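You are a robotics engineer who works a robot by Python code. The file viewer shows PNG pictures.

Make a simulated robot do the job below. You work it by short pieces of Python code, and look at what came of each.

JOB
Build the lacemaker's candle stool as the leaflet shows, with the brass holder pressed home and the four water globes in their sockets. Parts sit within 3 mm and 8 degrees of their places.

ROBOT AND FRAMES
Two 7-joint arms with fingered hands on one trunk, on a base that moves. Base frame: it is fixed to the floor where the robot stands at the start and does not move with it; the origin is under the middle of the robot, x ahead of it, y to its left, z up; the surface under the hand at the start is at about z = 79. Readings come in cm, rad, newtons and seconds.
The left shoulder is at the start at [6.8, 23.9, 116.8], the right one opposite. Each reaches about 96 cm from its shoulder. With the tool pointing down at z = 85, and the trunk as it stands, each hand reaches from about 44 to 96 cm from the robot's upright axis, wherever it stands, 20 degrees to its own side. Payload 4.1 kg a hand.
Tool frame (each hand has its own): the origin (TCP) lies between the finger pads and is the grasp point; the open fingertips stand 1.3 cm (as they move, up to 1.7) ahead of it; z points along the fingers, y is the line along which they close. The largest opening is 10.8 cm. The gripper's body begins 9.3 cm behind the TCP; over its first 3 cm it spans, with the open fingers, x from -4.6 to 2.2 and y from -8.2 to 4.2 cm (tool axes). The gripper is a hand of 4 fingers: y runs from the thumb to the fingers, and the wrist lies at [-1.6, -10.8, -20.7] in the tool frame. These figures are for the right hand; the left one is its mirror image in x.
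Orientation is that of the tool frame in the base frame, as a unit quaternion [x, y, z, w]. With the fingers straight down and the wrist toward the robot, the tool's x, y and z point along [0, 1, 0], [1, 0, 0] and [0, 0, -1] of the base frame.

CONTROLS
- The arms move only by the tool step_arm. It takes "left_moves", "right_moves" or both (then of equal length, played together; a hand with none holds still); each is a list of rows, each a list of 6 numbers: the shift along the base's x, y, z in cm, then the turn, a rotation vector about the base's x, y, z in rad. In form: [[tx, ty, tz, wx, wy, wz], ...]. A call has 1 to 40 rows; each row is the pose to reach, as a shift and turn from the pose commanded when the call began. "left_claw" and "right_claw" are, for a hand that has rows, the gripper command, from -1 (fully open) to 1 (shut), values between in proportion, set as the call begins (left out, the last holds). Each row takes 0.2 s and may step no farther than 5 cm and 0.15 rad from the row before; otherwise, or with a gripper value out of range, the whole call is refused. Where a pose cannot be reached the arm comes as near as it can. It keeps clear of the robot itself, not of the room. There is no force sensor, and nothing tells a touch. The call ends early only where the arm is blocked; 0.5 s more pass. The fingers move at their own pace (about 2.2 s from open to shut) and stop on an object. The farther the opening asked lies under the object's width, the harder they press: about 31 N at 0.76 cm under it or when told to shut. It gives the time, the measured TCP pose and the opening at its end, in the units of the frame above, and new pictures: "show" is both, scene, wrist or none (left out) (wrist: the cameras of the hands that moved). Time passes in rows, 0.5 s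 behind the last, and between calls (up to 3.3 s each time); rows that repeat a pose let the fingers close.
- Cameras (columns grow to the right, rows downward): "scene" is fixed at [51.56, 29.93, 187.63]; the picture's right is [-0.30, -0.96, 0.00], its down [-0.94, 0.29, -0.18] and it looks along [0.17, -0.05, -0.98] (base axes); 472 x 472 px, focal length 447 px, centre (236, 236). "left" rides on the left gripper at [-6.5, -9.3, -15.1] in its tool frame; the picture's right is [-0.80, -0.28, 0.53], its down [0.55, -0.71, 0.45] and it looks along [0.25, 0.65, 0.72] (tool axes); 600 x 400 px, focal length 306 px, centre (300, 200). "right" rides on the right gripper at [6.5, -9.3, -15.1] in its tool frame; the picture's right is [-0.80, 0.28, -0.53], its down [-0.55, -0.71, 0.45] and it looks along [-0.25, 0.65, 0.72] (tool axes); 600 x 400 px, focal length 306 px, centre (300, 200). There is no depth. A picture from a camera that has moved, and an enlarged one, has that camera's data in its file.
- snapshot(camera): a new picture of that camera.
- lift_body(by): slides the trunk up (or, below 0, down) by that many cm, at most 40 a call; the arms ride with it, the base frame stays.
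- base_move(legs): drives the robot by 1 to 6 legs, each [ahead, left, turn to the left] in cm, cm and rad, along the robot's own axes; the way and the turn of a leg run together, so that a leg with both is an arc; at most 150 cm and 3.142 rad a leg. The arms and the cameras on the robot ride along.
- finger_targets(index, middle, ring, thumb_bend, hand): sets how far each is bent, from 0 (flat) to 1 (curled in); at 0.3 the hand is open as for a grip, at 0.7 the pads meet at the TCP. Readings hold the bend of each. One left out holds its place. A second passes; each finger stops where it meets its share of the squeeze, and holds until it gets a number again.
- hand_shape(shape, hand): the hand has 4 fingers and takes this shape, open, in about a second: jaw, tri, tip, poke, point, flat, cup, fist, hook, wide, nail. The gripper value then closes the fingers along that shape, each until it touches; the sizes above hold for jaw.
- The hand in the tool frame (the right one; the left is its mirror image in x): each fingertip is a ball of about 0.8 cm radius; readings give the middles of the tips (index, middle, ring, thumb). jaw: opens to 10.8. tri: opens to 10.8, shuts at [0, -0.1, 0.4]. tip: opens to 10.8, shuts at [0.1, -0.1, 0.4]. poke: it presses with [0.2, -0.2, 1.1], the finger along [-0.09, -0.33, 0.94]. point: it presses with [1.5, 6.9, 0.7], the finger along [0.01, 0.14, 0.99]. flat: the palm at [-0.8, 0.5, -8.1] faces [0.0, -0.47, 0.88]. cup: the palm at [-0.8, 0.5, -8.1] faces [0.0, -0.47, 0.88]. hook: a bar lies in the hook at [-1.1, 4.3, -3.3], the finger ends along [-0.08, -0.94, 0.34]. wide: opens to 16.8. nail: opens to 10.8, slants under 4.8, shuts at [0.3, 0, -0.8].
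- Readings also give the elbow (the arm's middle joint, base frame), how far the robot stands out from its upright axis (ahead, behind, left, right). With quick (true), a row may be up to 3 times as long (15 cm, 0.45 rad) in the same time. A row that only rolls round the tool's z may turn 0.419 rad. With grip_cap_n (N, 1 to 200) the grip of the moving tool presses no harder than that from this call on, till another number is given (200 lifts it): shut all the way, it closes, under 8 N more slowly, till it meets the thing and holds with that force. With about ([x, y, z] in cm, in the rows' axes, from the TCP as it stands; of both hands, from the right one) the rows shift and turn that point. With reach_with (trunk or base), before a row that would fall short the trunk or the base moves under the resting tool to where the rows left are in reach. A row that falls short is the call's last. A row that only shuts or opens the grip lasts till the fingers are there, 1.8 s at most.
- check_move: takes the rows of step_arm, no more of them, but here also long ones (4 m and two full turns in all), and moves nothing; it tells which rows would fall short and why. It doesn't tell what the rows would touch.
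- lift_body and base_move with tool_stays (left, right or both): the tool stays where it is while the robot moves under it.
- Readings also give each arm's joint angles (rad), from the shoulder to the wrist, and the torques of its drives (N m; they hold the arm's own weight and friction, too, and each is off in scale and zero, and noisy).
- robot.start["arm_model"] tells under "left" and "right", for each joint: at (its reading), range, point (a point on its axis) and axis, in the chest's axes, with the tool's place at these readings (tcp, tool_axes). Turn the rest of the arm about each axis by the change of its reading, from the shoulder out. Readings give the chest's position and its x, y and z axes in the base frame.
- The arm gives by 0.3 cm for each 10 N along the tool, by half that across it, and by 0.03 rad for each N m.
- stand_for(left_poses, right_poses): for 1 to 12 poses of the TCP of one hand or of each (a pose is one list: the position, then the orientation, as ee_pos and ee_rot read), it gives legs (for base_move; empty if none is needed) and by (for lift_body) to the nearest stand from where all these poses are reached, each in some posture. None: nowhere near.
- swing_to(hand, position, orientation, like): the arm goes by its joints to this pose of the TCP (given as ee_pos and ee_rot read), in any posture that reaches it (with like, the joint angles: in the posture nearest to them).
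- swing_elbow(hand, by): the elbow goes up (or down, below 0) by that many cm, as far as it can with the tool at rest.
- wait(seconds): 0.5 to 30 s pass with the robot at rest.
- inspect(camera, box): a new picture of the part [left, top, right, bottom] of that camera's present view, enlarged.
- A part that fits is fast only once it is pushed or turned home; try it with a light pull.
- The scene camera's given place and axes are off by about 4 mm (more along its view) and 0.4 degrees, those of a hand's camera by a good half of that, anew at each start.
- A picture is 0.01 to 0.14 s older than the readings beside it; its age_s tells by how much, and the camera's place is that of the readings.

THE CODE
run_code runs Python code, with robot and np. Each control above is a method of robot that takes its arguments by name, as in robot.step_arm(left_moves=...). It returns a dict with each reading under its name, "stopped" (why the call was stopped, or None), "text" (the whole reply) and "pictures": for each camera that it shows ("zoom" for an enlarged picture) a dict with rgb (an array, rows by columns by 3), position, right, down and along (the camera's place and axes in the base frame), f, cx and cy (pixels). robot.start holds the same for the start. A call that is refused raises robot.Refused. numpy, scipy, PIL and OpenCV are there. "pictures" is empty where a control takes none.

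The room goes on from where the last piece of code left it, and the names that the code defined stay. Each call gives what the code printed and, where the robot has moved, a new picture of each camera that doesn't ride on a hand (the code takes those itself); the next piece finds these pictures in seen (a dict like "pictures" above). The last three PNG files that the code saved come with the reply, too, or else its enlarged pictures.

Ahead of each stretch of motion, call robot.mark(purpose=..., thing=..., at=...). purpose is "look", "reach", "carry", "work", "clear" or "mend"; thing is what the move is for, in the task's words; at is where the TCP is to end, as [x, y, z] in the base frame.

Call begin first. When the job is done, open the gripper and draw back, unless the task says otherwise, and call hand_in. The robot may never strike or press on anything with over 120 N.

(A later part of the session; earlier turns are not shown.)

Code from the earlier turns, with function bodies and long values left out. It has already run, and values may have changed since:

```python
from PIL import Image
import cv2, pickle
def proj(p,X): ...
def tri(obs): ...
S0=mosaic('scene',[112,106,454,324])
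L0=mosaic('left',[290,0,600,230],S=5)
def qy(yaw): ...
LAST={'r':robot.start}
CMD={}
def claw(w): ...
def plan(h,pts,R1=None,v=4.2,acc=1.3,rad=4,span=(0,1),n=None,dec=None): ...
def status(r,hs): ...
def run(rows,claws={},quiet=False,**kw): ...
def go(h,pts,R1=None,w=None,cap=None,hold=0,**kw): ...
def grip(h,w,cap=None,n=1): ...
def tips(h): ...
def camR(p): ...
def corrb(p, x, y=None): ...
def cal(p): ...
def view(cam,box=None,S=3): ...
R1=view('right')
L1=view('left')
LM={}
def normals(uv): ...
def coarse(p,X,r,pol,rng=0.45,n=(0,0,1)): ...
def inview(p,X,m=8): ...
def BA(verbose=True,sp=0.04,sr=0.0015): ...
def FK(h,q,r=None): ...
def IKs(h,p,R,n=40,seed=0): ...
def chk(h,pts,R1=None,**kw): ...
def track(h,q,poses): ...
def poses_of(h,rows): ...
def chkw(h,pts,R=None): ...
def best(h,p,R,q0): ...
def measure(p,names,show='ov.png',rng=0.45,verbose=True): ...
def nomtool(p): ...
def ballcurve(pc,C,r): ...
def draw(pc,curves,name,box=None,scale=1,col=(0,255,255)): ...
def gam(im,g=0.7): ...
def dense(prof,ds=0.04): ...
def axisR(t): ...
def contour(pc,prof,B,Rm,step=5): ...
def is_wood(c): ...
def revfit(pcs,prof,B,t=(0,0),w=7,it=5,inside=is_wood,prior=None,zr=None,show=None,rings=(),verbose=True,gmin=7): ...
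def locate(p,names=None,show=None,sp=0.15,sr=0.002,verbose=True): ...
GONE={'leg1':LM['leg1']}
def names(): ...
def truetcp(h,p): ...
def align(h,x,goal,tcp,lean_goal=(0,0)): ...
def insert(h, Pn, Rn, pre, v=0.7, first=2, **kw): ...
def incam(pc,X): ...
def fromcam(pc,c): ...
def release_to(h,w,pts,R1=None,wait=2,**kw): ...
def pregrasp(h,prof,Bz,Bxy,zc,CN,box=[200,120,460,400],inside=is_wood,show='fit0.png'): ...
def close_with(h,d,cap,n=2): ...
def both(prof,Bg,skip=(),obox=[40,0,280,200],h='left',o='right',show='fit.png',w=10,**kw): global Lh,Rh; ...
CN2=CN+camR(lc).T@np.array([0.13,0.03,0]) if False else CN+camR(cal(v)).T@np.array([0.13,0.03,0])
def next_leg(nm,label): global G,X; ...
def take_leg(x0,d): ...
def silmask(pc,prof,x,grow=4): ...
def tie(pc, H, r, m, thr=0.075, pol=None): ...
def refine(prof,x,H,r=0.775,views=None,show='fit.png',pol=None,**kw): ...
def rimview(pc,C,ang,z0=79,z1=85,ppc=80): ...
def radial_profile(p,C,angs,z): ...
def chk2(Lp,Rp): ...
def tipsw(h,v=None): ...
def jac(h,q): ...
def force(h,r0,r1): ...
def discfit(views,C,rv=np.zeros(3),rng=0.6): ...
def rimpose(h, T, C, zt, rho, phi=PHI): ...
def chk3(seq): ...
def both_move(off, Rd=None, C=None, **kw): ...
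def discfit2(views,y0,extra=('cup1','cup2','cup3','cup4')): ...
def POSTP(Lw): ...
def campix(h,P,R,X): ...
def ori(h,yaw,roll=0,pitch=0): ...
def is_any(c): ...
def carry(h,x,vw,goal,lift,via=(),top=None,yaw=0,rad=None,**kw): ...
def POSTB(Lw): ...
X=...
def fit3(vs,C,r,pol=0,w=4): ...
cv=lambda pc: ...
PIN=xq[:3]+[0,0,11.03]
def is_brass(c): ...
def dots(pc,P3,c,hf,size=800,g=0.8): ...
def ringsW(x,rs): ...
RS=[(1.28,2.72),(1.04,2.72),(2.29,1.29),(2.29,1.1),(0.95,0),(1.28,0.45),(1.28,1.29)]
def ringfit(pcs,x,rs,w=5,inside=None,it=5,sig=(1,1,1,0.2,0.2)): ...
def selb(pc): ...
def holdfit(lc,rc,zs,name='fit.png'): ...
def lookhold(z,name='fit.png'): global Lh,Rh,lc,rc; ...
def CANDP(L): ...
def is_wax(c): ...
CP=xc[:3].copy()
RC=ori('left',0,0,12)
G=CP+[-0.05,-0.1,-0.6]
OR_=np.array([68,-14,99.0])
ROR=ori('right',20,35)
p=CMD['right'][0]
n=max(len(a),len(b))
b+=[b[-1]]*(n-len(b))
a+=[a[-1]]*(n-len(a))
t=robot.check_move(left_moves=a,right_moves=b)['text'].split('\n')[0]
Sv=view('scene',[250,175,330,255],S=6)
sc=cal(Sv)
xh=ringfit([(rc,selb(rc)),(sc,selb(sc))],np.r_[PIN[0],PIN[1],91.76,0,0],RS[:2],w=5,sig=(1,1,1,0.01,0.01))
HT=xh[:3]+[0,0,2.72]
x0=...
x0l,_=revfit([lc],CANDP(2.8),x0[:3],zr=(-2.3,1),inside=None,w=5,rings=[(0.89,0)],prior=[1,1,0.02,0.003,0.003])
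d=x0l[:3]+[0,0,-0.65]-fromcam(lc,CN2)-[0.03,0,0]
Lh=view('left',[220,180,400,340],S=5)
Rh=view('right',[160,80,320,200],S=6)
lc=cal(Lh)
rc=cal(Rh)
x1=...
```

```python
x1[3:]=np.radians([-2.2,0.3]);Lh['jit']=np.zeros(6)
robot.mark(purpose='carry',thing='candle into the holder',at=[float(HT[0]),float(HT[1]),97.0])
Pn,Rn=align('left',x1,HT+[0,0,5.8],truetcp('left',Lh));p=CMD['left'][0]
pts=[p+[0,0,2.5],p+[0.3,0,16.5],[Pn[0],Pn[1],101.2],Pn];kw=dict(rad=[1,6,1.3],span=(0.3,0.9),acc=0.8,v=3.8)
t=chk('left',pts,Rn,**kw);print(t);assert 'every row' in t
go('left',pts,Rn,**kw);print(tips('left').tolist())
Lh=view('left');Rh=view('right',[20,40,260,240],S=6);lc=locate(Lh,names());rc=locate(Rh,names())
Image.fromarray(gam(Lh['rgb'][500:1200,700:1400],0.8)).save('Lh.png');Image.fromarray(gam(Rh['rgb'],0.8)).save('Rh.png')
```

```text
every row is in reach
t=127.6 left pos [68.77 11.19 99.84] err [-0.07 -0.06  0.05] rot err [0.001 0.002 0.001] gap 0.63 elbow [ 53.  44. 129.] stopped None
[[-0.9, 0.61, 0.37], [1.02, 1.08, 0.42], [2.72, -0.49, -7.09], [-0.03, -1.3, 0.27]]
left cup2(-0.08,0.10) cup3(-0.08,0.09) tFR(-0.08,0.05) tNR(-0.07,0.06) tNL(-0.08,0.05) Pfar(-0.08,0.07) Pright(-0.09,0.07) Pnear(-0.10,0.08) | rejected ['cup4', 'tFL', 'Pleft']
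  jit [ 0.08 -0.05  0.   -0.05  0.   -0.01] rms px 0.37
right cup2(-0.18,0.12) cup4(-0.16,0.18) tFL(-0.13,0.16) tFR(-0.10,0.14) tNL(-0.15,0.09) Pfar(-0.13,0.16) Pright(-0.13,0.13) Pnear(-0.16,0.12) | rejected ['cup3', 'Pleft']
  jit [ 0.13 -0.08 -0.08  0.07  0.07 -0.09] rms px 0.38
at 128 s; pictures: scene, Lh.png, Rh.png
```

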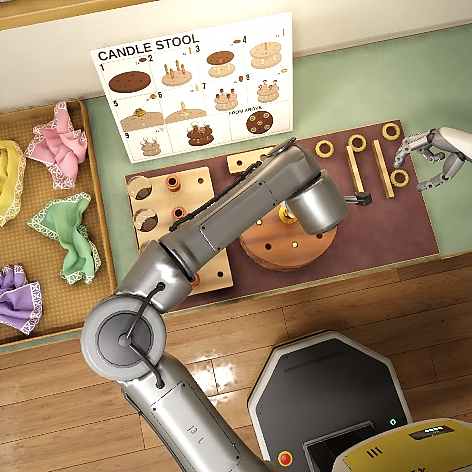

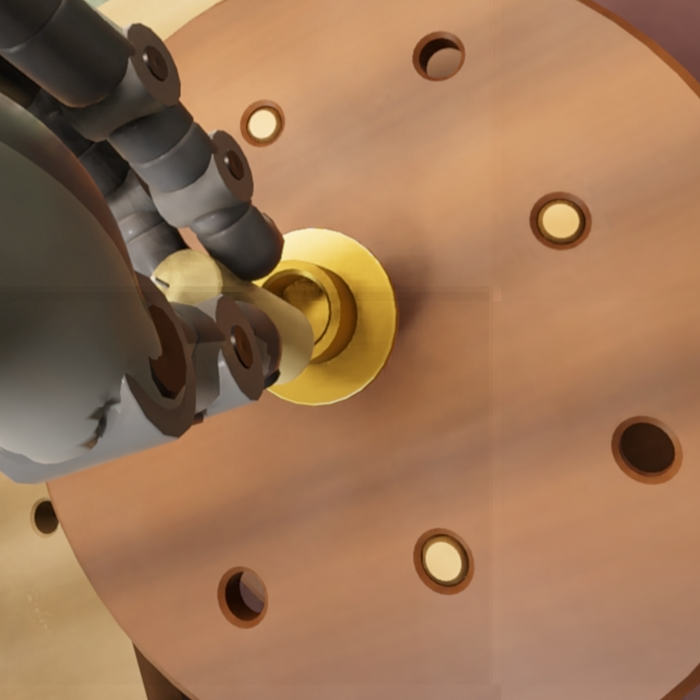

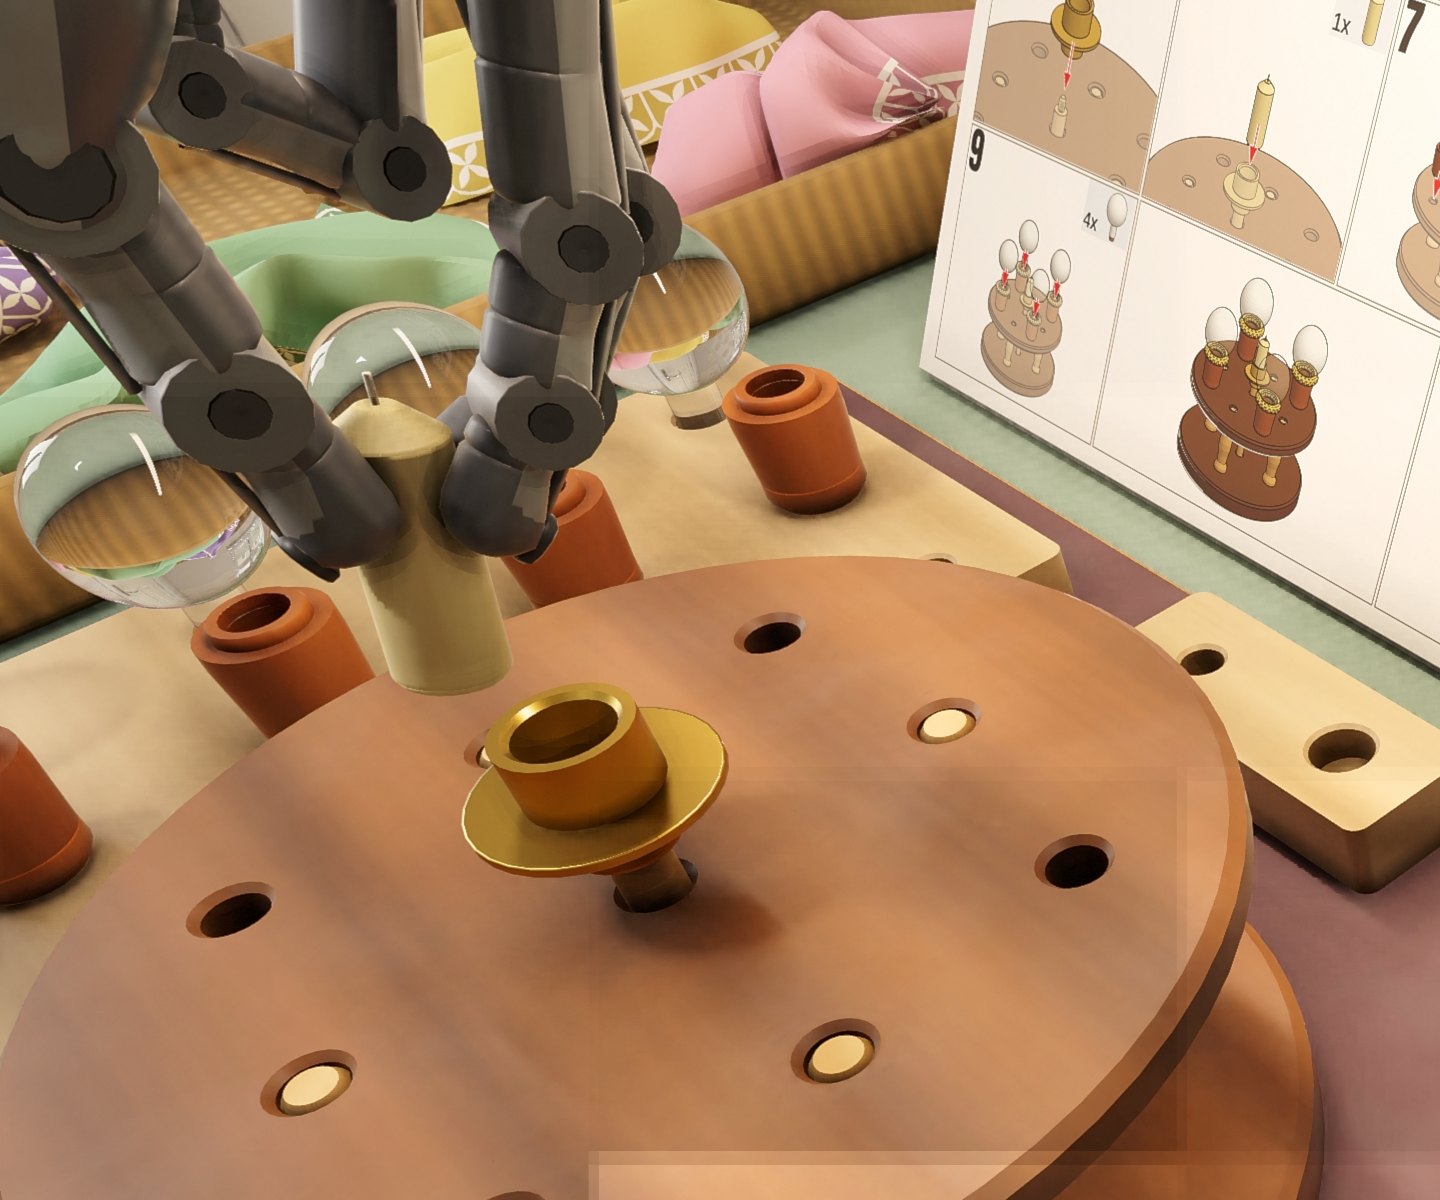

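```python
A,e=tri([(lc,888,778),(rc,393,432)]);B,e2=tri([(lc,977,845),(rc,452,666)]);print(A,B,np.round(e+e2,2),np.linalg.norm(A-B))
def CANDB(L): return [(0.84,0),(0.9,0.06),(0.9,L-0.04),(0.86,L),(0.1,L+0.36)]
for L in(4.0,4.15,4.3):
    x,_=revfit([lc,rc],CANDB(L),B,t=(A-B)[:2]/(A-B)[2],w=7,inside=is_wax,rings=[(0.88,L)],show='fit%d.png'%int(L*100))
```

```text
[ 69.001  11.235 100.544] [67.942 11.598 96.442] [0.05 0.05 0.01 0.01] 4.252150583906479
B [67.9  11.52 96.49] lean deg [15.2 -0. ] n 150 med res 0.60 sd [0.01 0.01 0.01 0.15 0.17]
B [67.91 11.58 96.41] lean deg [14.7 -2.3] n 147 med res 0.72 sd [0.01 0.01 0.01 0.15 0.19]
B [67.89 11.56 96.48] lean deg [15.5 -5.5] n 135 med res 0.69 sd [0.01 0.01 0.01 0.13 0.2 ]
at 128 s; pictures: fit400.png, fit415.png, fit430.png
```

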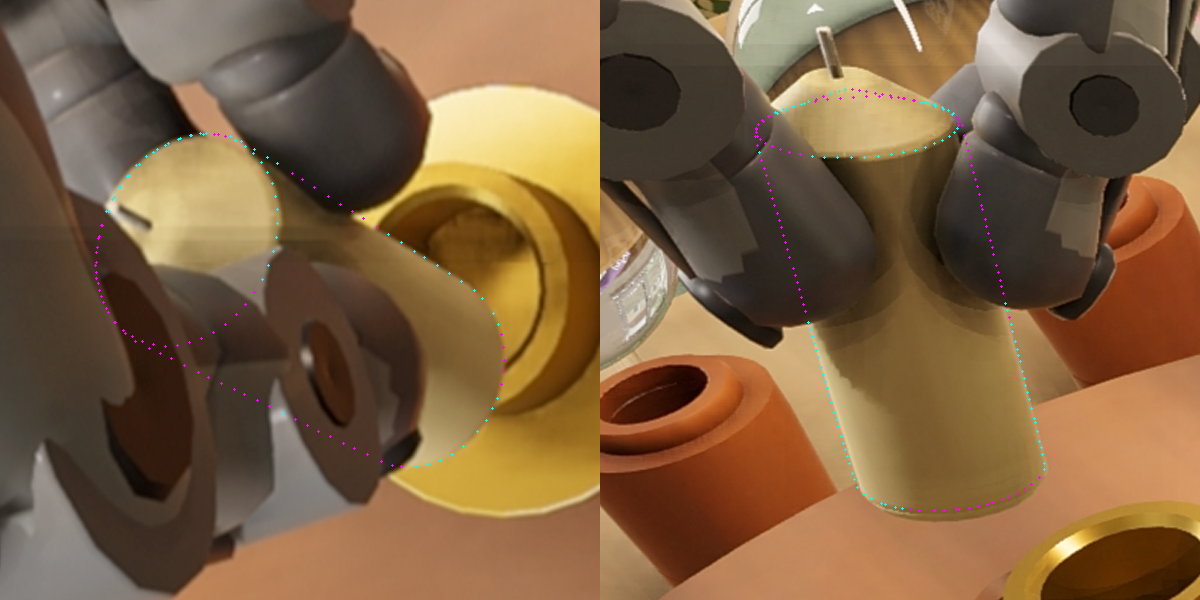

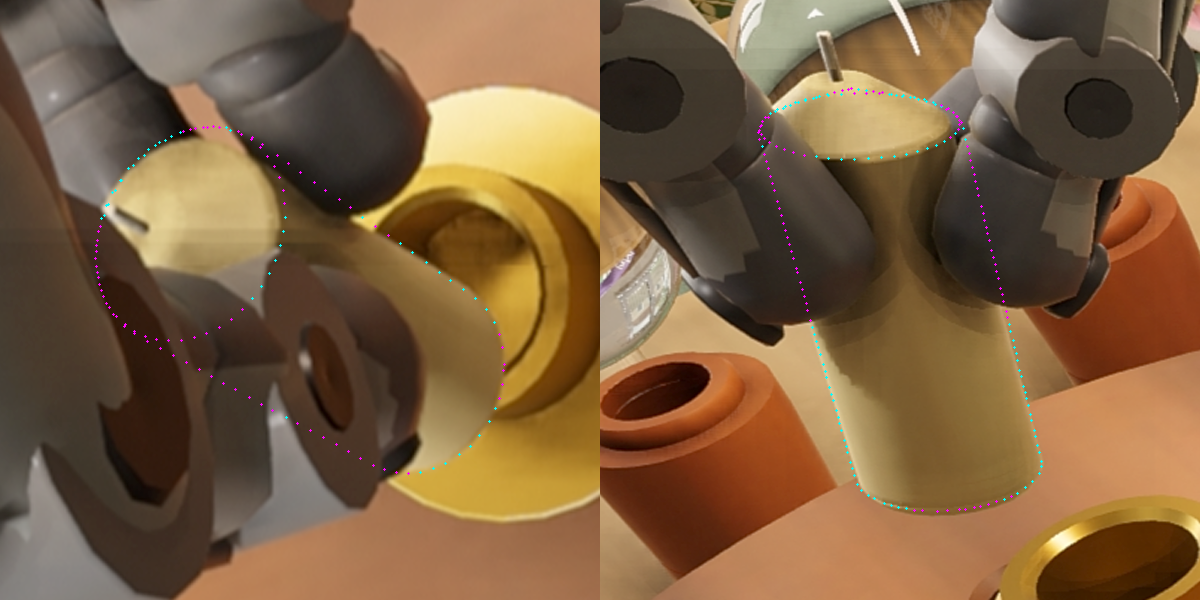

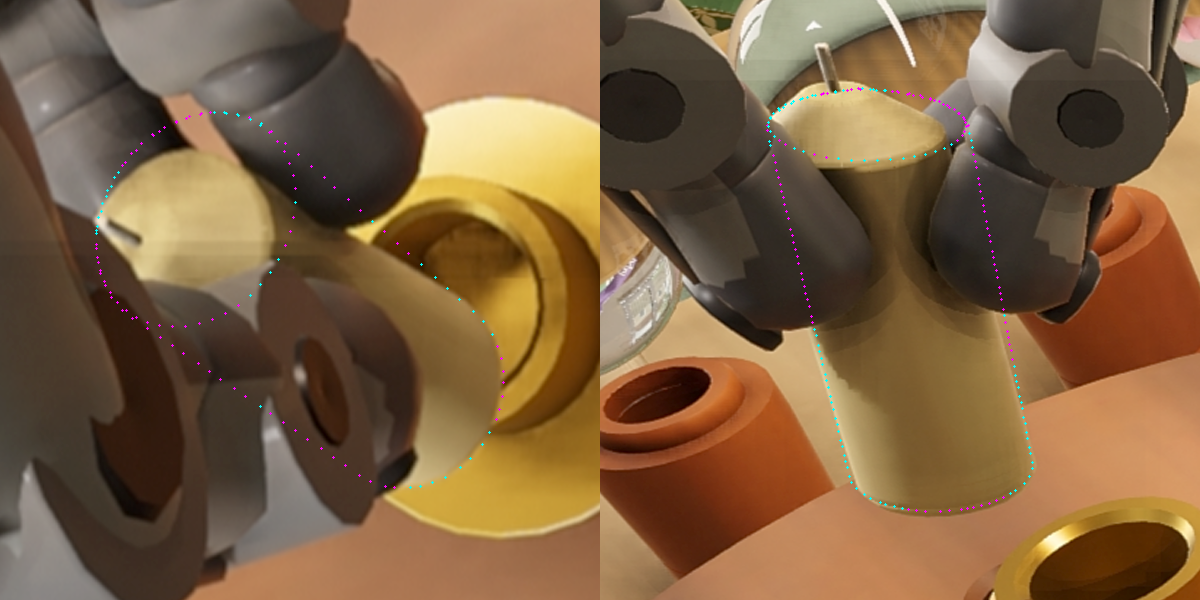

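```python
CAND=[(0.8,0),(0.9,0.1),(0.9,4.06),(0.86,4.1),(0.1,4.46)]
x=np.r_[67.88,11.53,96.41,np.radians([15.0,-0.5])]
Pn,Rn=align('left',x,HT+[0,0,0.65],truetcp('left',Lh));print(Pn-CMD['left'][0])
go('left',[Pn],Rn,v=0.6,acc=0.4);print(tips('left').tolist())
Lh=view('left');Rh=view('right',[20,40,260,240],S=6);lc=locate(Lh,names());rc=locate(Rh,names())
x,_=revfit([lc,rc],CAND,HT+[0,0,0.65],w=9,it=6,inside=is_wax,rings=[(0.88,4.08)],show='fit.png');print(x[:3]-HT)
```

```text
[ 0.107  0.017 -1.127]
t=128.9 left pos [68.92 11.21 98.83] err [-0.03 -0.06  0.16] rot err [-0.001  0.001  0.001] gap 0.82 elbow [ 53.  44. 130.] stopped None
[[-0.9, 0.61, 0.37], [1.02, 1.08, 0.42], [2.72, -0.49, -7.09], [0.02, -1.31, 0.17]]
left cup3(-0.01,-0.04) tFR(-0.02,-0.01) tNR(0.01,-0.01) Pfar(-0.03,-0.01) Pright(-0.02,0.00) Pleft(-0.02,-0.01) | rejected ['cup4', 'tFL']
  jit [-0.01  0.    0.04 -0.03 -0.02  0.01] rms px 0.32
right cup2(-0.19,0.11) cup4(-0.16,0.17) tFL(-0.14,0.16) tFR(-0.11,0.14) tNL(-0.15,0.09) Pfar(-0.14,0.15) Pright(-0.13,0.13) Pnear(-0.16,0.12) | rejected ['cup3', 'Pleft']
  jit [ 0.13 -0.09 -0.07  0.07  0.07 -0.09] rms px 0.42
B [68.9  11.55 95.2 ] lean deg [ 0.5 -0.4] n 146 med res 0.49 sd [0.01 0.02 0.01 0.12 0.22]
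[-0.004  0.029  0.702]
at 129 s; pictures: scene, fit.png
```

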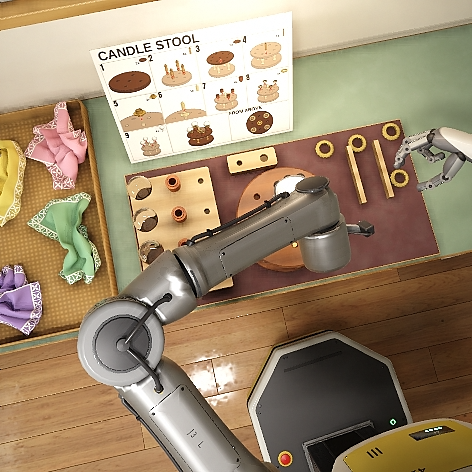

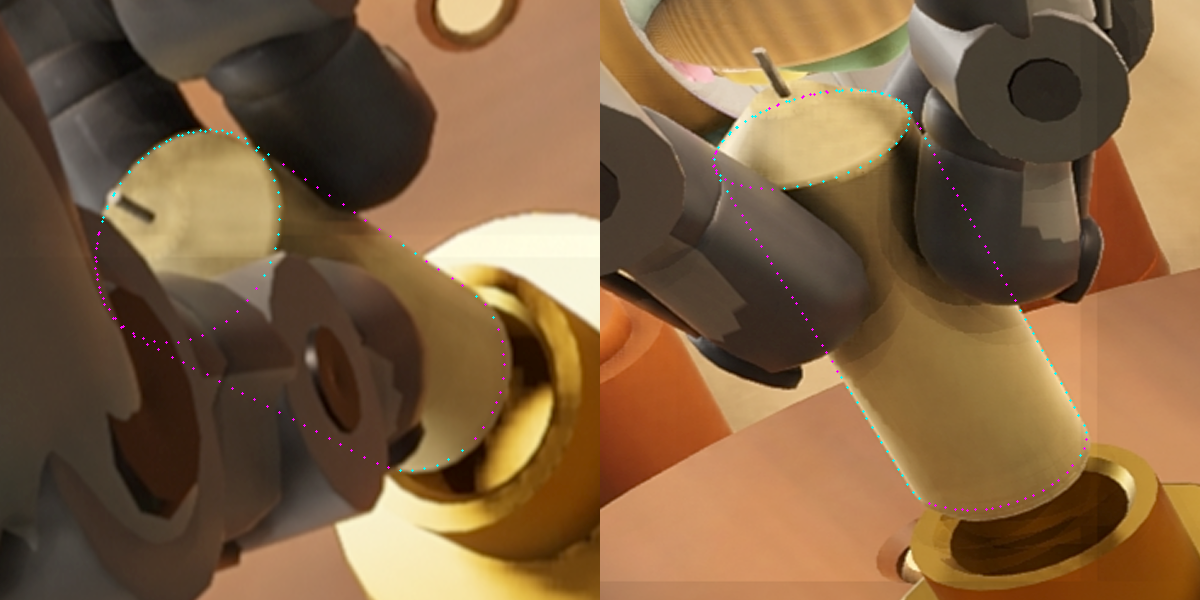

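```python
rpre=LAST['r']
r=run({'left':[[0,-0.02,z_,0,-0.006,0] for z_ in(-0.35,-0.7,-1.05,-1.4,-1.75,-2.1)]});print(tips('left').tolist(),force('left',rpre,r))
Lh=view('left');Rh=view('right',[20,40,260,240],S=6);lc=locate(Lh,names(),verbose=False);rc=locate(Rh,names(),verbose=False)
x,_=revfit([lc,rc],CAND,HT+[0,0,-1.35],w=9,it=6,inside=is_wax,zr=(1.8,5),rings=[(0.88,4.08)],show='fit.png',prior=[1,1,1,0.03,0.03]);print(x[:3]-HT)
```

```text
t=130.7 left pos [68.83 11.34 96.58] err [-0.12  0.09  0.01] rot err [-0.001 -0.001 -0.   ] gap 0.95 elbow [ 53.  44. 129.] stopped None
[[-1.1, 0.61, 0.4], [0.92, 1.17, 0.35], [2.72, -0.49, -7.09], [0.02, -1.31, 0.17]] [-0.484  0.977 -1.481]
B [68.95 11.6  93.23] lean deg [-1.5 -1.1] n 106 med res 0.26 sd [0.03 0.02 0.01 0.41 0.3 ]
[ 0.045  0.083 -1.268]
at 131 s; pictures: scene, fit.png
```

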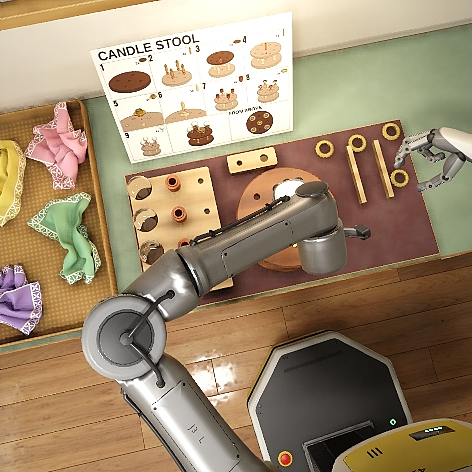

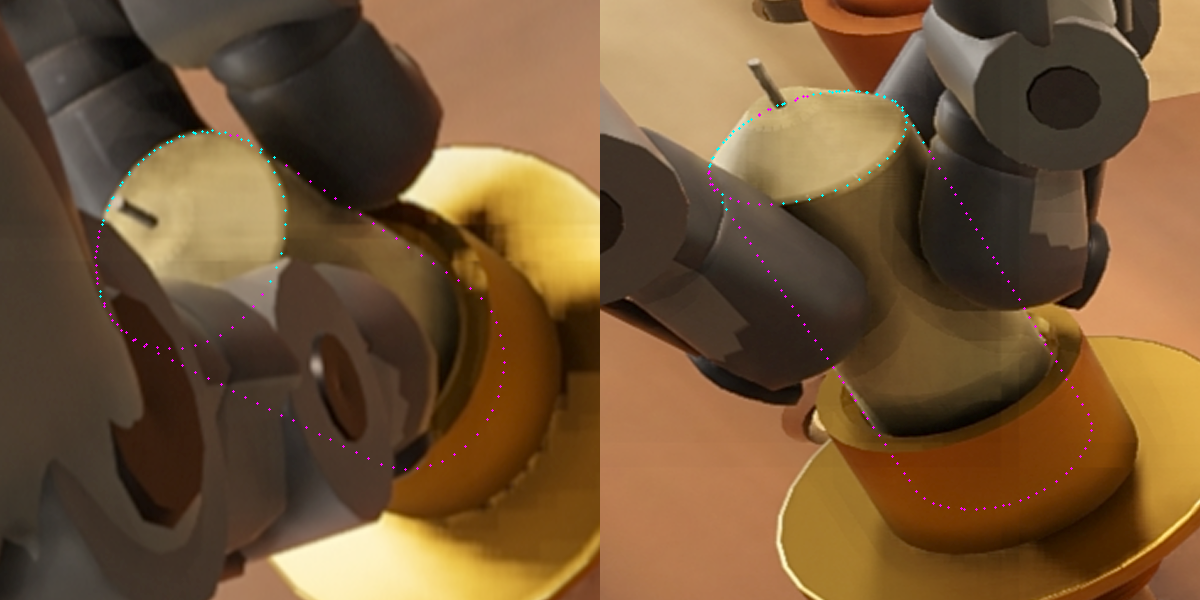

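```python
def is_red(c): return (c[...,0]>c[...,1]*1.55)&(c[...,0]>25)
CUP=[(0.45,-1.3),(0.6,-1.15),(0.6,0),(1.35,0),(1.58,0.45),(1.75,3.5),(1.25,3.5),(1.25,4.05),(0.89,4.05)]
cs=[cal(p) for p in(L0,L1,R1,S0)]
x,data=revfit(cs,CUP[3:],LM['cup3']['X']-[0,0,4.05],show='fit.png',inside=None,w=4,rings=[(0.89,4.05)],prior=[1,1,1,0.003,0.003]);print(LM['cup3']['X'])
Rm=axisR(x[3:]);A=[]
for pc,M,nr,e,Wt in data:
    s_=pc['f']/((x[:3]-pc['position'])@pc['along']);A+=list(zip(M[:,2],np.hypot(M[:,0],M[:,1]),((e-proj(pc,M@Rm.T+x[:3]))*nr).sum(1)/s_,Wt))
A=np.array(A);A=A[A[:,3]>0.5]
for z in np.arange(0,4.2,0.45):
    k=(np.abs(A[:,0]-z)<0.23)
    if k.any(): print('%.2f r %.2f d %.3f n %d'%(z,np.median(A[k,1]),np.median(A[k,2]),k.sum()))
im=np.array(Image.open('fit.png'));Image.fromarray(np.vstack([im[:,:1200],im[:,1200:]])).save('fit.png')
```

```text
B [77.95 34.76 82.22] lean deg [ 0.1 -0. ] n 461 med res 0.26 sd [0.01 0.01 0.01 0.12 0.1 ]
[77.95  34.762 86.275]
0.00 r 1.35 d 0.052 n 43
0.45 r 1.58 d 0.001 n 46
0.90 r 1.61 d -0.010 n 10
1.35 r 1.63 d -0.024 n 12
1.80 r 1.66 d -0.010 n 11
2.25 r 1.68 d -0.004 n 10
2.70 r 1.71 d 0.009 n 11
3.15 r 1.73 d 0.009 n 10
3.60 r 1.75 d 0.030 n 90
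4.05 r 0.89 d -0.000 n 218
at 131 s; pictures: fit.png
```

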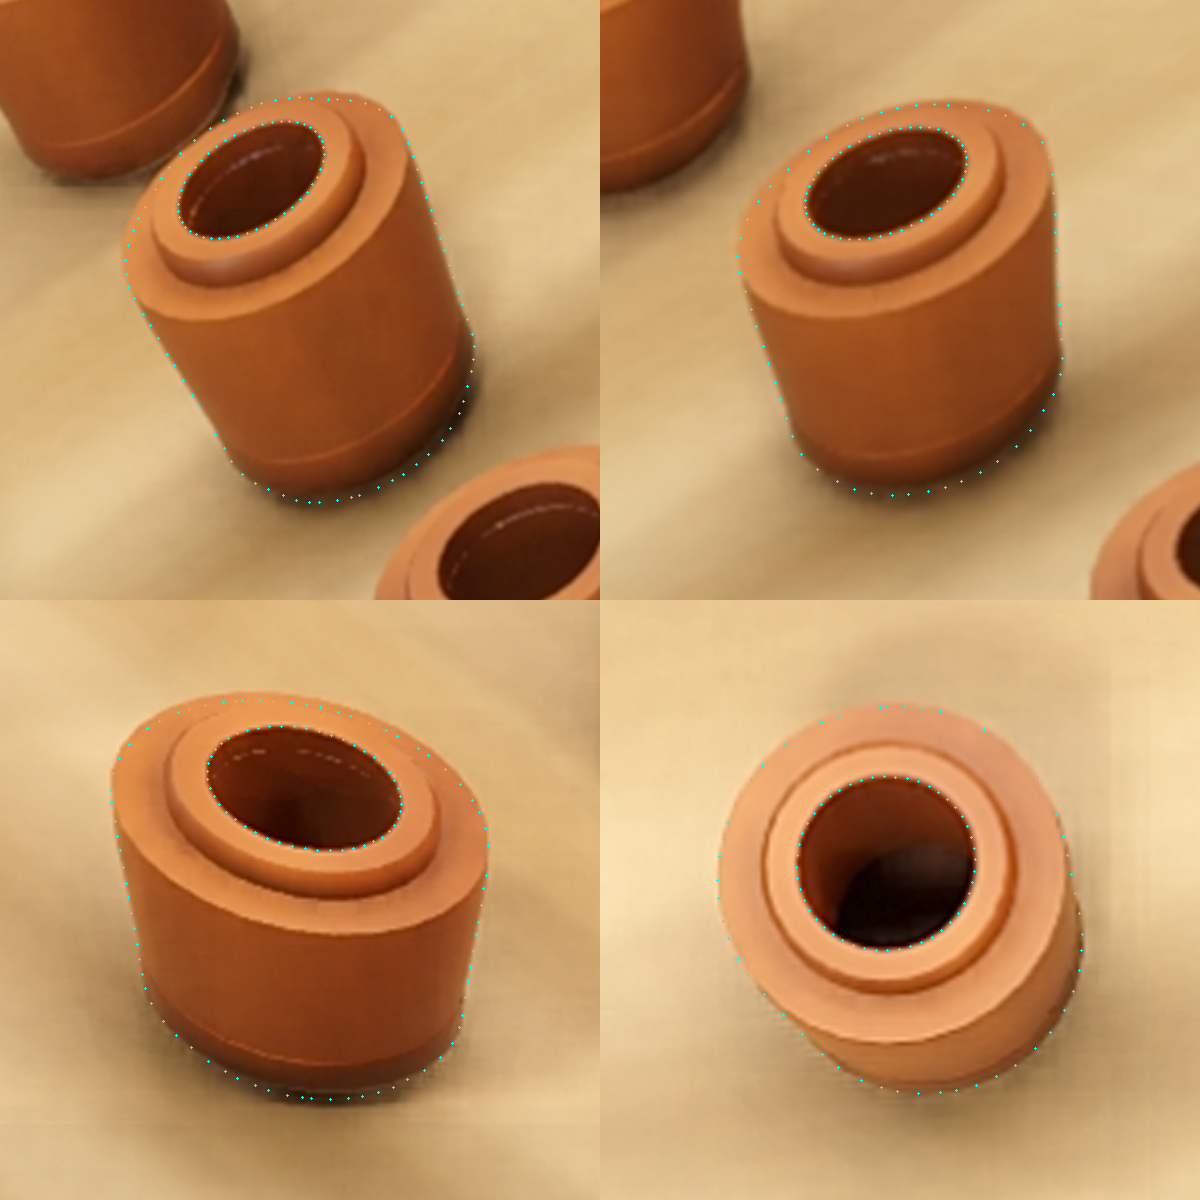

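```python
CUP=[(0.45,-1.3),(0.6,-1.15),(0.6,0),(1.3,0),(1.58,0.5),(1.6,1.1),(1.755,3.6),(1.25,3.6),(1.25,4.05),(0.89,4.05)]
def next_cup(nm,label,up,via=(),w=5.6):
    global X,G
    X=LM[nm]['X'];p=CMD['left'][0]
    G=X+[0.0,-0.13,-1.15]
    robot.mark(purpose='reach',thing=label,at=list(map(float,G)))
    pts=[p+[0,0,up]]+[np.array(q,float) for q in via]+[[G[0],G[1],92.5],G]
    release_to('left',w,pts,qy(0),rad=[1.6]+[5]*len(via)+[4],span=(0.2,0.7),dec=0.8)
    GONE[nm]=1
    v=view('left');pc=locate(v,names())
    x0,_=revfit([pc],CUP[3:],X-[0,0,4.05],prior=[1,1,0.04,0.003,0.003],w=10,inside=is_red,rings=[(0.89,4.05)],show='fit0.png');print(X)
    d=x0[:3]+[0,0,2.8]-fromcam(pc,CN2)+[0.04,0,0];print('grasp error',d);return x0,d
x0,d=next_cup('cup4','first socket cup',5.0,via=[[76,24,101]])
Rh=view('right',[20,40,260,240],S=6);rc=locate(Rh,names());Sv=view('scene',[250,175,330,255],S=6);sc=cal(Sv)
x,_=revfit([rc,sc],CAND,HT+[0,0,-1.3],w=6,inside=is_wax,zr=(1.6,5),rings=[(0.88,4.08)],show='fit.png');print('candle',x[:3]-HT)
```

```text
t=136.2 left pos [85.65 33.99 85.04] err [-0.06  0.08 -0.08] rot err [-0.003 -0.    -0.   ] gap 5.49 elbow [ 50.  54. 119.] stopped None
left  | rejected []
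B [85.71 33.94 82.26] lean deg [-0.   0.1] n 139 med res 0.30 sd [0.01 0.01 0.02 0.12 0.12]
[85.709 34.045 86.273]
grasp error [-0.051 -0.147 -0.09 ]
right cup2(-0.19,0.11) cup3(-0.18,0.14) tFL(-0.14,0.16) tFR(-0.11,0.14) tNL(-0.16,0.10) Pfar(-0.14,0.16) Pright(-0.14,0.14) Pnear(-0.17,0.12) | rejected ['Pleft']
  jit [ 0.13 -0.08 -0.08  0.07  0.06 -0.09] rms px 0.41
B [68.88 11.63 93.19] lean deg [ 0.  -1.4] n 155 med res 0.27 sd [0.01 0.02 0.01 0.19 0.31]
candle [-0.025  0.118 -1.303]
at 136 s; pictures: scene, fit0.png, fit.png
```

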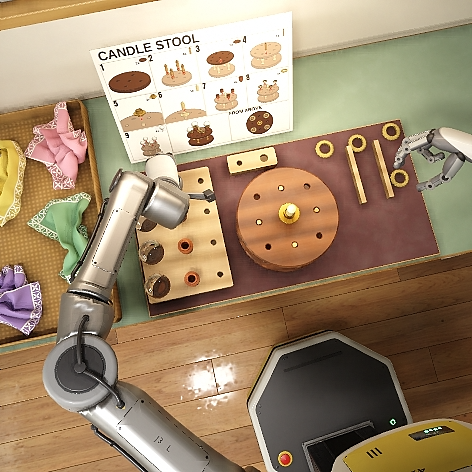

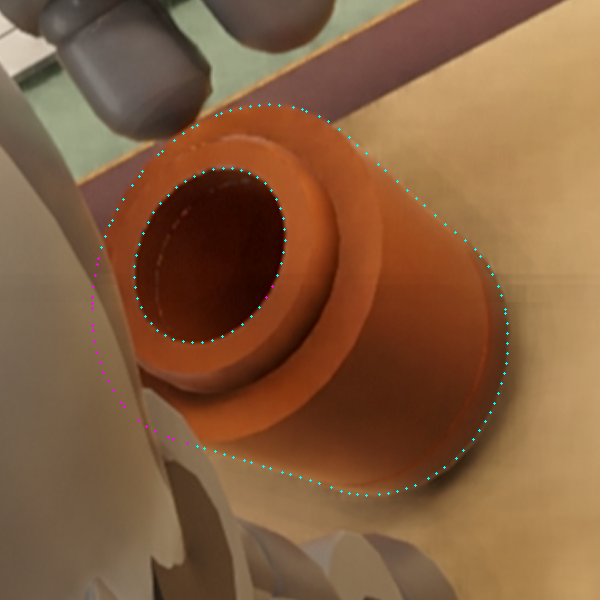

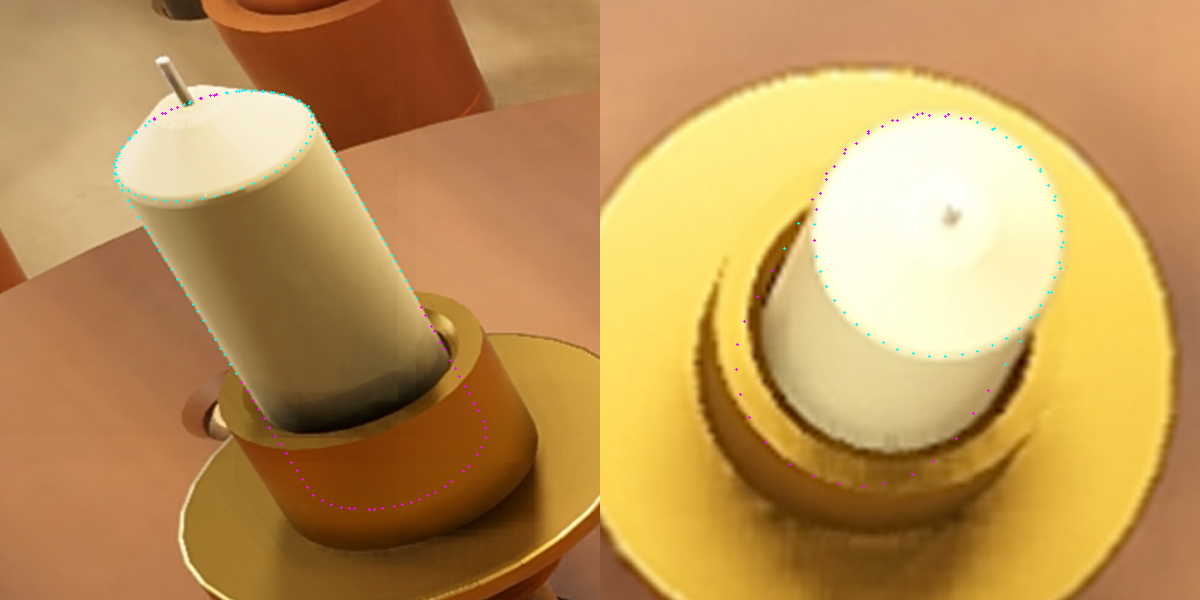

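```python
import inspect as _i
robot.mark(purpose='reach',thing='socket cup',at=list(map(float,CMD['left'][0]+d)))
close_with('left',d,10)
vw=view('left');pc=locate(vw,names())
x,_=revfit([pc],CUP[3:],x0[:3],prior=[0.3,0.3,0.04,0.1,0.1],w=8,inside=is_red,rings=[(0.89,4.05)],show='fit0.png')
print(tipsw('left',vw))
Image.fromarray(cv2.resize(vw['rgb'],(1200,800),interpolation=cv2.INTER_AREA)).save('v.png')
```

```text
t=139.3 left pos [85.67 33.82 85.04] err [0.01 0.05 0.01] rot err [-0.003 -0.    -0.   ] gap 2.51 elbow [ 50.  53. 119.] stopped None
[[-0.94, 1.59, 0.44], [1.07, 1.91, 0.29], [2.66, -0.34, -7.08], [0.2, -2.45, 0.26]]
left  | rejected []
B [85.79 34.09 82.27] lean deg [-1.5 -2.6] n 62 med res 0.52 sd [0.02 0.01 0.03 0.38 0.29]
[[87.26  32.879 84.603]
 [87.58  34.889 84.747]
 [85.33  36.5   92.112]
 [83.22  34.019 84.779]]
at 139 s; pictures: scene, fit0.png, v.png
```

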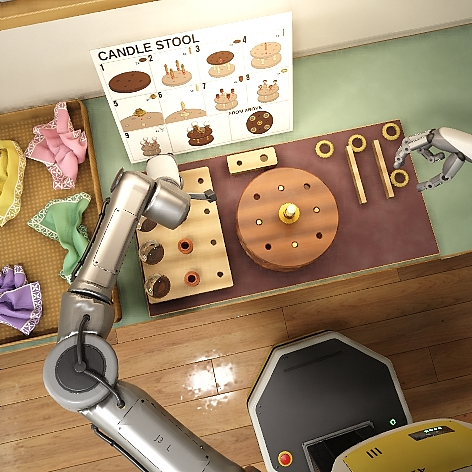

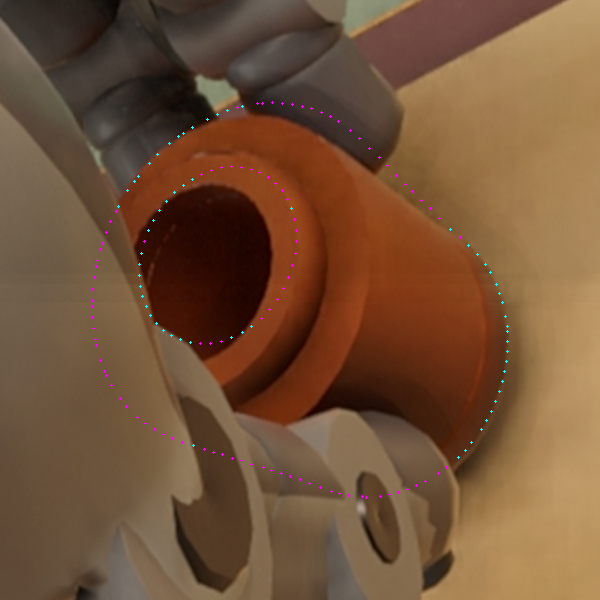

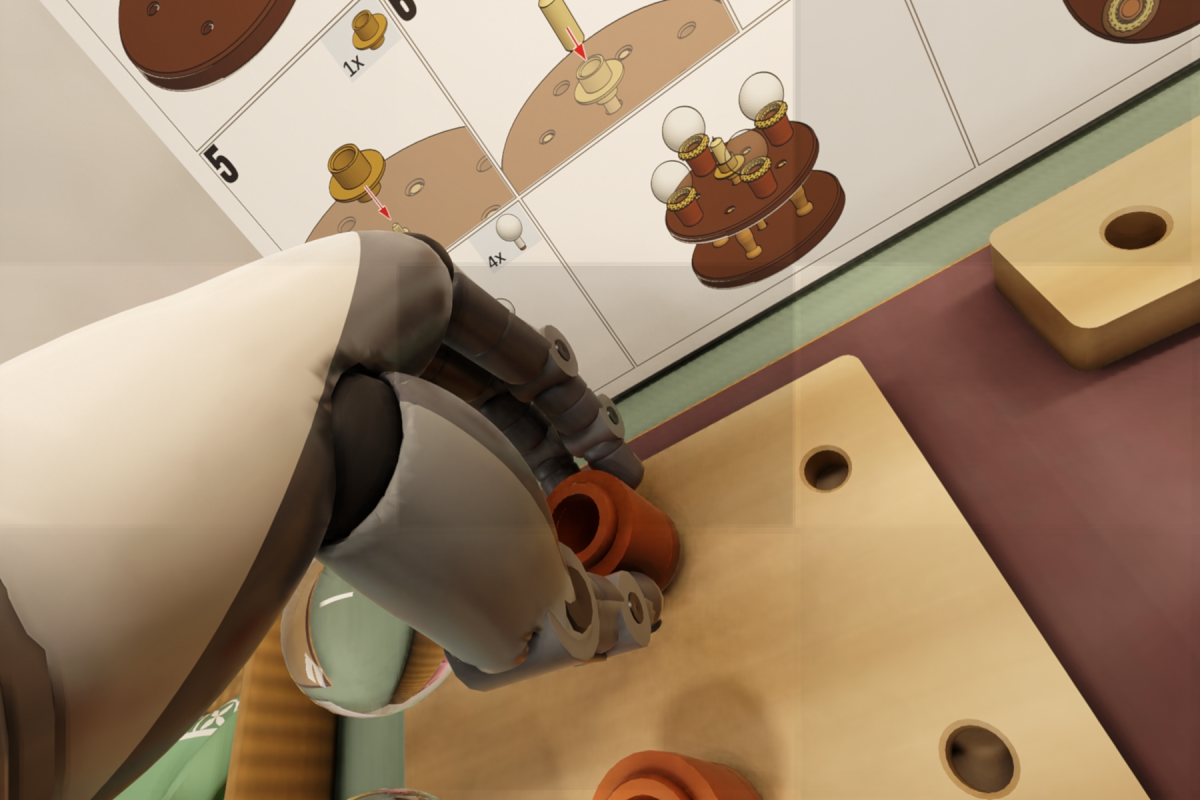

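```python
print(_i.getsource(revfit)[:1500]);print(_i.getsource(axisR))
for t0 in [(0,-0.1),(0.05,-0.1),(-0.05,-0.1),(0,0.1)]:
    x,_=revfit([pc],CUP[3:],x0[:3],t0,prior=[0.3,0.3,0.1,0.2,0.2],w=10,it=7,inside=is_red,rings=[(0.89,4.05)],show='fit0.png' if t0==(0,-0.1) else None)
```

```text
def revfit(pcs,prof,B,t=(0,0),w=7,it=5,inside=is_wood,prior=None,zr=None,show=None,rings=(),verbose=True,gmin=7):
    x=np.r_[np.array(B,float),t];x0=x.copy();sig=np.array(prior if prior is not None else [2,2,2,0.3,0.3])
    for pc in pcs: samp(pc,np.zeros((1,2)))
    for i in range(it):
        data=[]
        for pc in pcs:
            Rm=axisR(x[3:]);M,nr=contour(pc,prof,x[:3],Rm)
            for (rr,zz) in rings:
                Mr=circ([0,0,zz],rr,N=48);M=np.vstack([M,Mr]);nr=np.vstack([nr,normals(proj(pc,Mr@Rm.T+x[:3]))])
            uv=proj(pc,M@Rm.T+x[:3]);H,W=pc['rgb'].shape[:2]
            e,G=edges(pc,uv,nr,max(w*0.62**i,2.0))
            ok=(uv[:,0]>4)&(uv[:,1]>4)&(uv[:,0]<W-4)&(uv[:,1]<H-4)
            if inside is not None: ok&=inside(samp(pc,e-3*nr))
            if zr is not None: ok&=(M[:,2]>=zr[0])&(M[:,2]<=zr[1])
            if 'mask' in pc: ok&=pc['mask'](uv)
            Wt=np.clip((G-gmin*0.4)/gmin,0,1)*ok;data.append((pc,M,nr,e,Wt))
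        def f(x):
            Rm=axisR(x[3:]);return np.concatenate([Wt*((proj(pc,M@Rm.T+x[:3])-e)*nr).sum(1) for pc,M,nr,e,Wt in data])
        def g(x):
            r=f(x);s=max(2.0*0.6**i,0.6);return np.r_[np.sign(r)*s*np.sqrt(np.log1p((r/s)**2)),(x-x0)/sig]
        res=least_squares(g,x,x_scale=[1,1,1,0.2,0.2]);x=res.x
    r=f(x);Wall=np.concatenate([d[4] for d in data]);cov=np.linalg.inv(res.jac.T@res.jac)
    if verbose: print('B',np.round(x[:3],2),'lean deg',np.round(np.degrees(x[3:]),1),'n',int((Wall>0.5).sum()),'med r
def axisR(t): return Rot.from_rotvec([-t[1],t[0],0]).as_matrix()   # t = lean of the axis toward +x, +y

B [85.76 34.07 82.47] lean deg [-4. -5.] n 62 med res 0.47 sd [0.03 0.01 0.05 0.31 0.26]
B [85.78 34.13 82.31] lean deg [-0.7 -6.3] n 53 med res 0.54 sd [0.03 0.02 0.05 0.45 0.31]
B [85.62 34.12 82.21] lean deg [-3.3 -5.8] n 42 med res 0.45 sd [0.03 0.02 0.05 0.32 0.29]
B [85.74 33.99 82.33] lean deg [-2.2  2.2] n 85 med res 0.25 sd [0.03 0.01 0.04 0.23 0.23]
at 139 s; pictures: fit0.png
```

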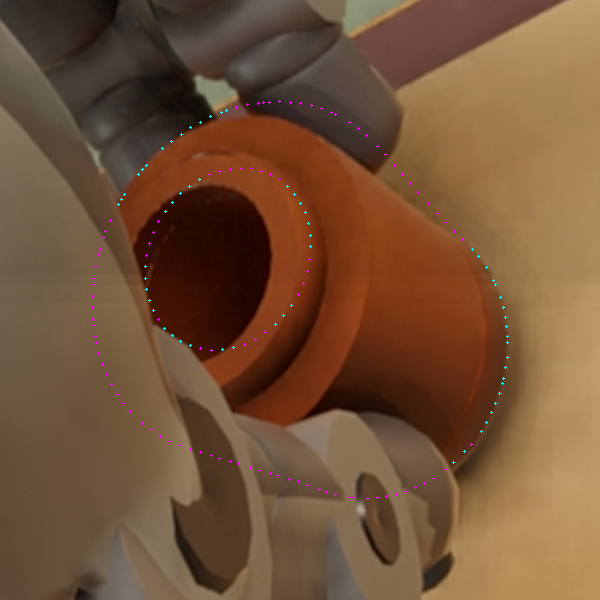

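```python
def cupfit(pc,B,show='fit0.png',prior=[0.3,0.3,0.1,0.2,0.2]):
    best=None
    for t0 in [(0,0),(0,0.06),(0,-0.06),(0.06,0),(-0.06,0),(-0.05,0.05),(0.05,0.05)]:
        x,data=revfit([pc],CUP[3:],B,t0,prior=prior,w=9,it=6,inside=is_red,rings=[(0.89,4.05)],verbose=False)
        pc_,M,nr,e,Wt=data[0];r=((proj(pc,M@axisR(x[3:]).T+x[:3])-e)*nr).sum(1);s=(Wt*(np.abs(r)<0.8)).sum()
        if best is None or s>best[0]: best=(s,x)
    x,_=revfit([pc],CUP[3:],best[1][:3],best[1][3:],prior=prior,w=4,it=4,inside=is_red,rings=[(0.89,4.05)],show=show);return x
x=cupfit(pc,x0[:3])
H=LM['tFR']['X']
Pn,Rn=align('left',x,H+[0,0,2.2],truetcp('left',vw));print(Pn,np.degrees((Rn*qy(0).inv()).as_rotvec()))
print(chk('left',[CMD['left'][0]+[0,0,6],[79,20,97],[Pn[0]+1,Pn[1]+2,97],Pn],Rn))
```

```text
B [85.73 33.99 82.35] lean deg [-2.1  2.2] n 86 med res 0.27 sd [0.02 0.01 0.03 0.23 0.22]
[74.153  4.867 95.342] [2.176 2.106 0.   ]
every row is in reach
at 139 s; pictures: scene, fit0.png
```

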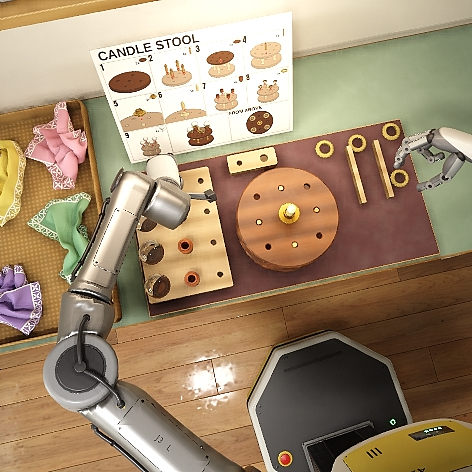

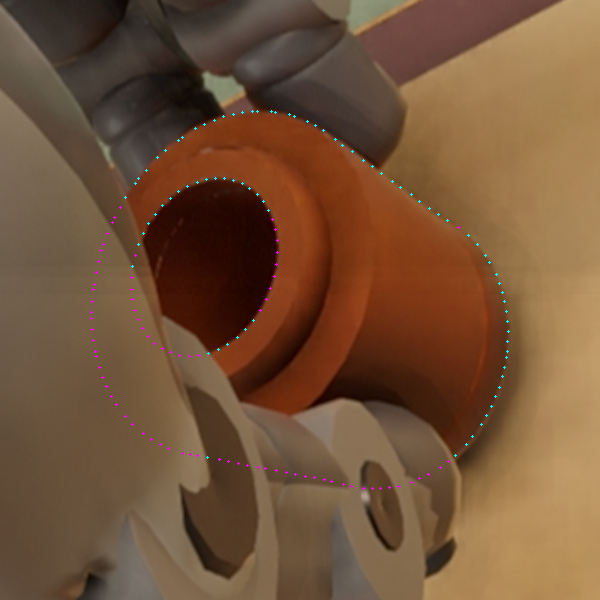

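```python
robot.mark(purpose='carry',thing='socket cup',at=list(map(float,Pn-[0,0,2.2])))
carry('left',x,vw,H+[0,0,2.2],lift=7,via=[[80.5,21,97.2]],top=97.0,rad=[5,7,1.7])
x=both(CUP,H+[0,0,2.2],skip=['tFR'],obox=[20,40,260,240],inside=is_red,rings=[(0.89,4.05)])
x=refine(CUP,x,H,inside=is_red,rings=[(0.89,4.05)])
```

```text
t=142.9 left pos [74.14  4.71 95.28] err [-0.01 -0.16 -0.06] rot err [-0.004  0.     0.   ] gap 2.48 elbow [ 55.  36. 127.] stopped None
[[-0.98, 1.6, 0.39], [1.01, 1.72, 0.45], [2.66, -0.34, -7.08], [0.2, -2.45, 0.26]]
left cup3(0.04,0.01) tFL(0.04,0.02) Pright(0.03,0.06) | rejected ['Pfar']
  jit [-0.04 -0.07  0.04 -0.01 -0.04  0.06] rms px 0.19
right cup2(-0.18,0.09) cup3(-0.18,0.12) tNL(-0.14,0.08) Pright(-0.13,0.13) Pnear(-0.15,0.11) | rejected ['tFL', 'Pfar', 'Pleft']
  jit [ 0.12 -0.11 -0.04  0.05  0.06 -0.08] rms px 0.40
B [74.08  5.09 92.56] lean deg [0.5 0.7] n 222 med res 0.64 sd [0.01 0.01 0.01 0.15 0.15]
tie left (array([ 0.4, -1.2]), 35, 0.37)
tie right (array([ 0.9, -0.7]), 66, 0.35)
B [74.08  5.12 92.54] lean deg [0.3 0.5] n 223 med res 0.73 sd [0.01 0.01 0.01 0.14 0.15]
offset from hole [-0.05 -0.07  2.07]
at 143 s; pictures: scene, fit.png
```

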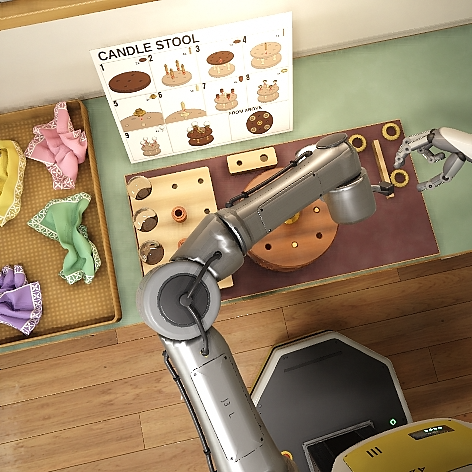

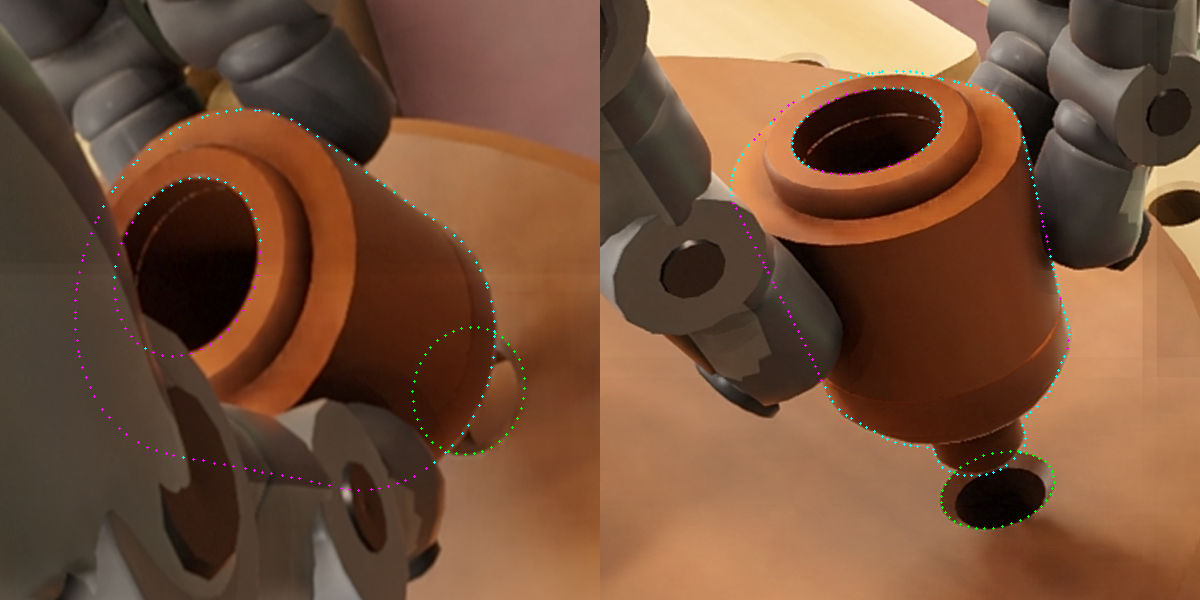

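```python
Pn,Rn=align('left',x,H+[0,0,-0.08],truetcp('left',Lh))
r0=LAST['r']
r1=insert('left',Pn,Rn,1.75,v=0.45,first=1);print(force('left',r0,r1),tips('left').tolist())
x=both(CUP,H,skip=['tFR'],obox=[20,40,260,240],inside=is_red,rings=[(0.89,4.05)],zr=(0.2,5));print(x[:3]-H)
```

```text
t=144.4 left pos [74.1   4.94 93.2 ] err [-0.09  0.03  0.02] rot err [ 0.002  0.002 -0.   ] gap 2.4 elbow [ 56.  36. 126.] stopped None
[-1.414  0.701 -0.213] [[-0.86, 1.63, 0.4], [1.01, 1.72, 0.45], [2.66, -0.34, -7.08], [0.2, -2.45, 0.26]]
left cup3(0.03,0.05) tFL(0.05,0.02) Pright(0.03,-0.03) | rejected ['Pfar']
  jit [-0.02  0.06 -0.08  0.02 -0.02 -0.04] rms px 0.07
right cup2(-0.19,0.13) cup3(-0.18,0.16) tNL(-0.17,0.12) Pright(-0.15,0.15) Pnear(-0.17,0.13) | rejected ['tFL', 'Pfar', 'Pleft']
  jit [ 0.15 -0.11 -0.06  0.05  0.06 -0.07] rms px 0.20
B [74.06  5.15 90.47] lean deg [-0.3  1.2] n 163 med res 0.52 sd [0.01 0.01 0.01 0.18 0.21]
[-0.069 -0.04   0.003]
at 144 s; pictures: scene, fit.png
```

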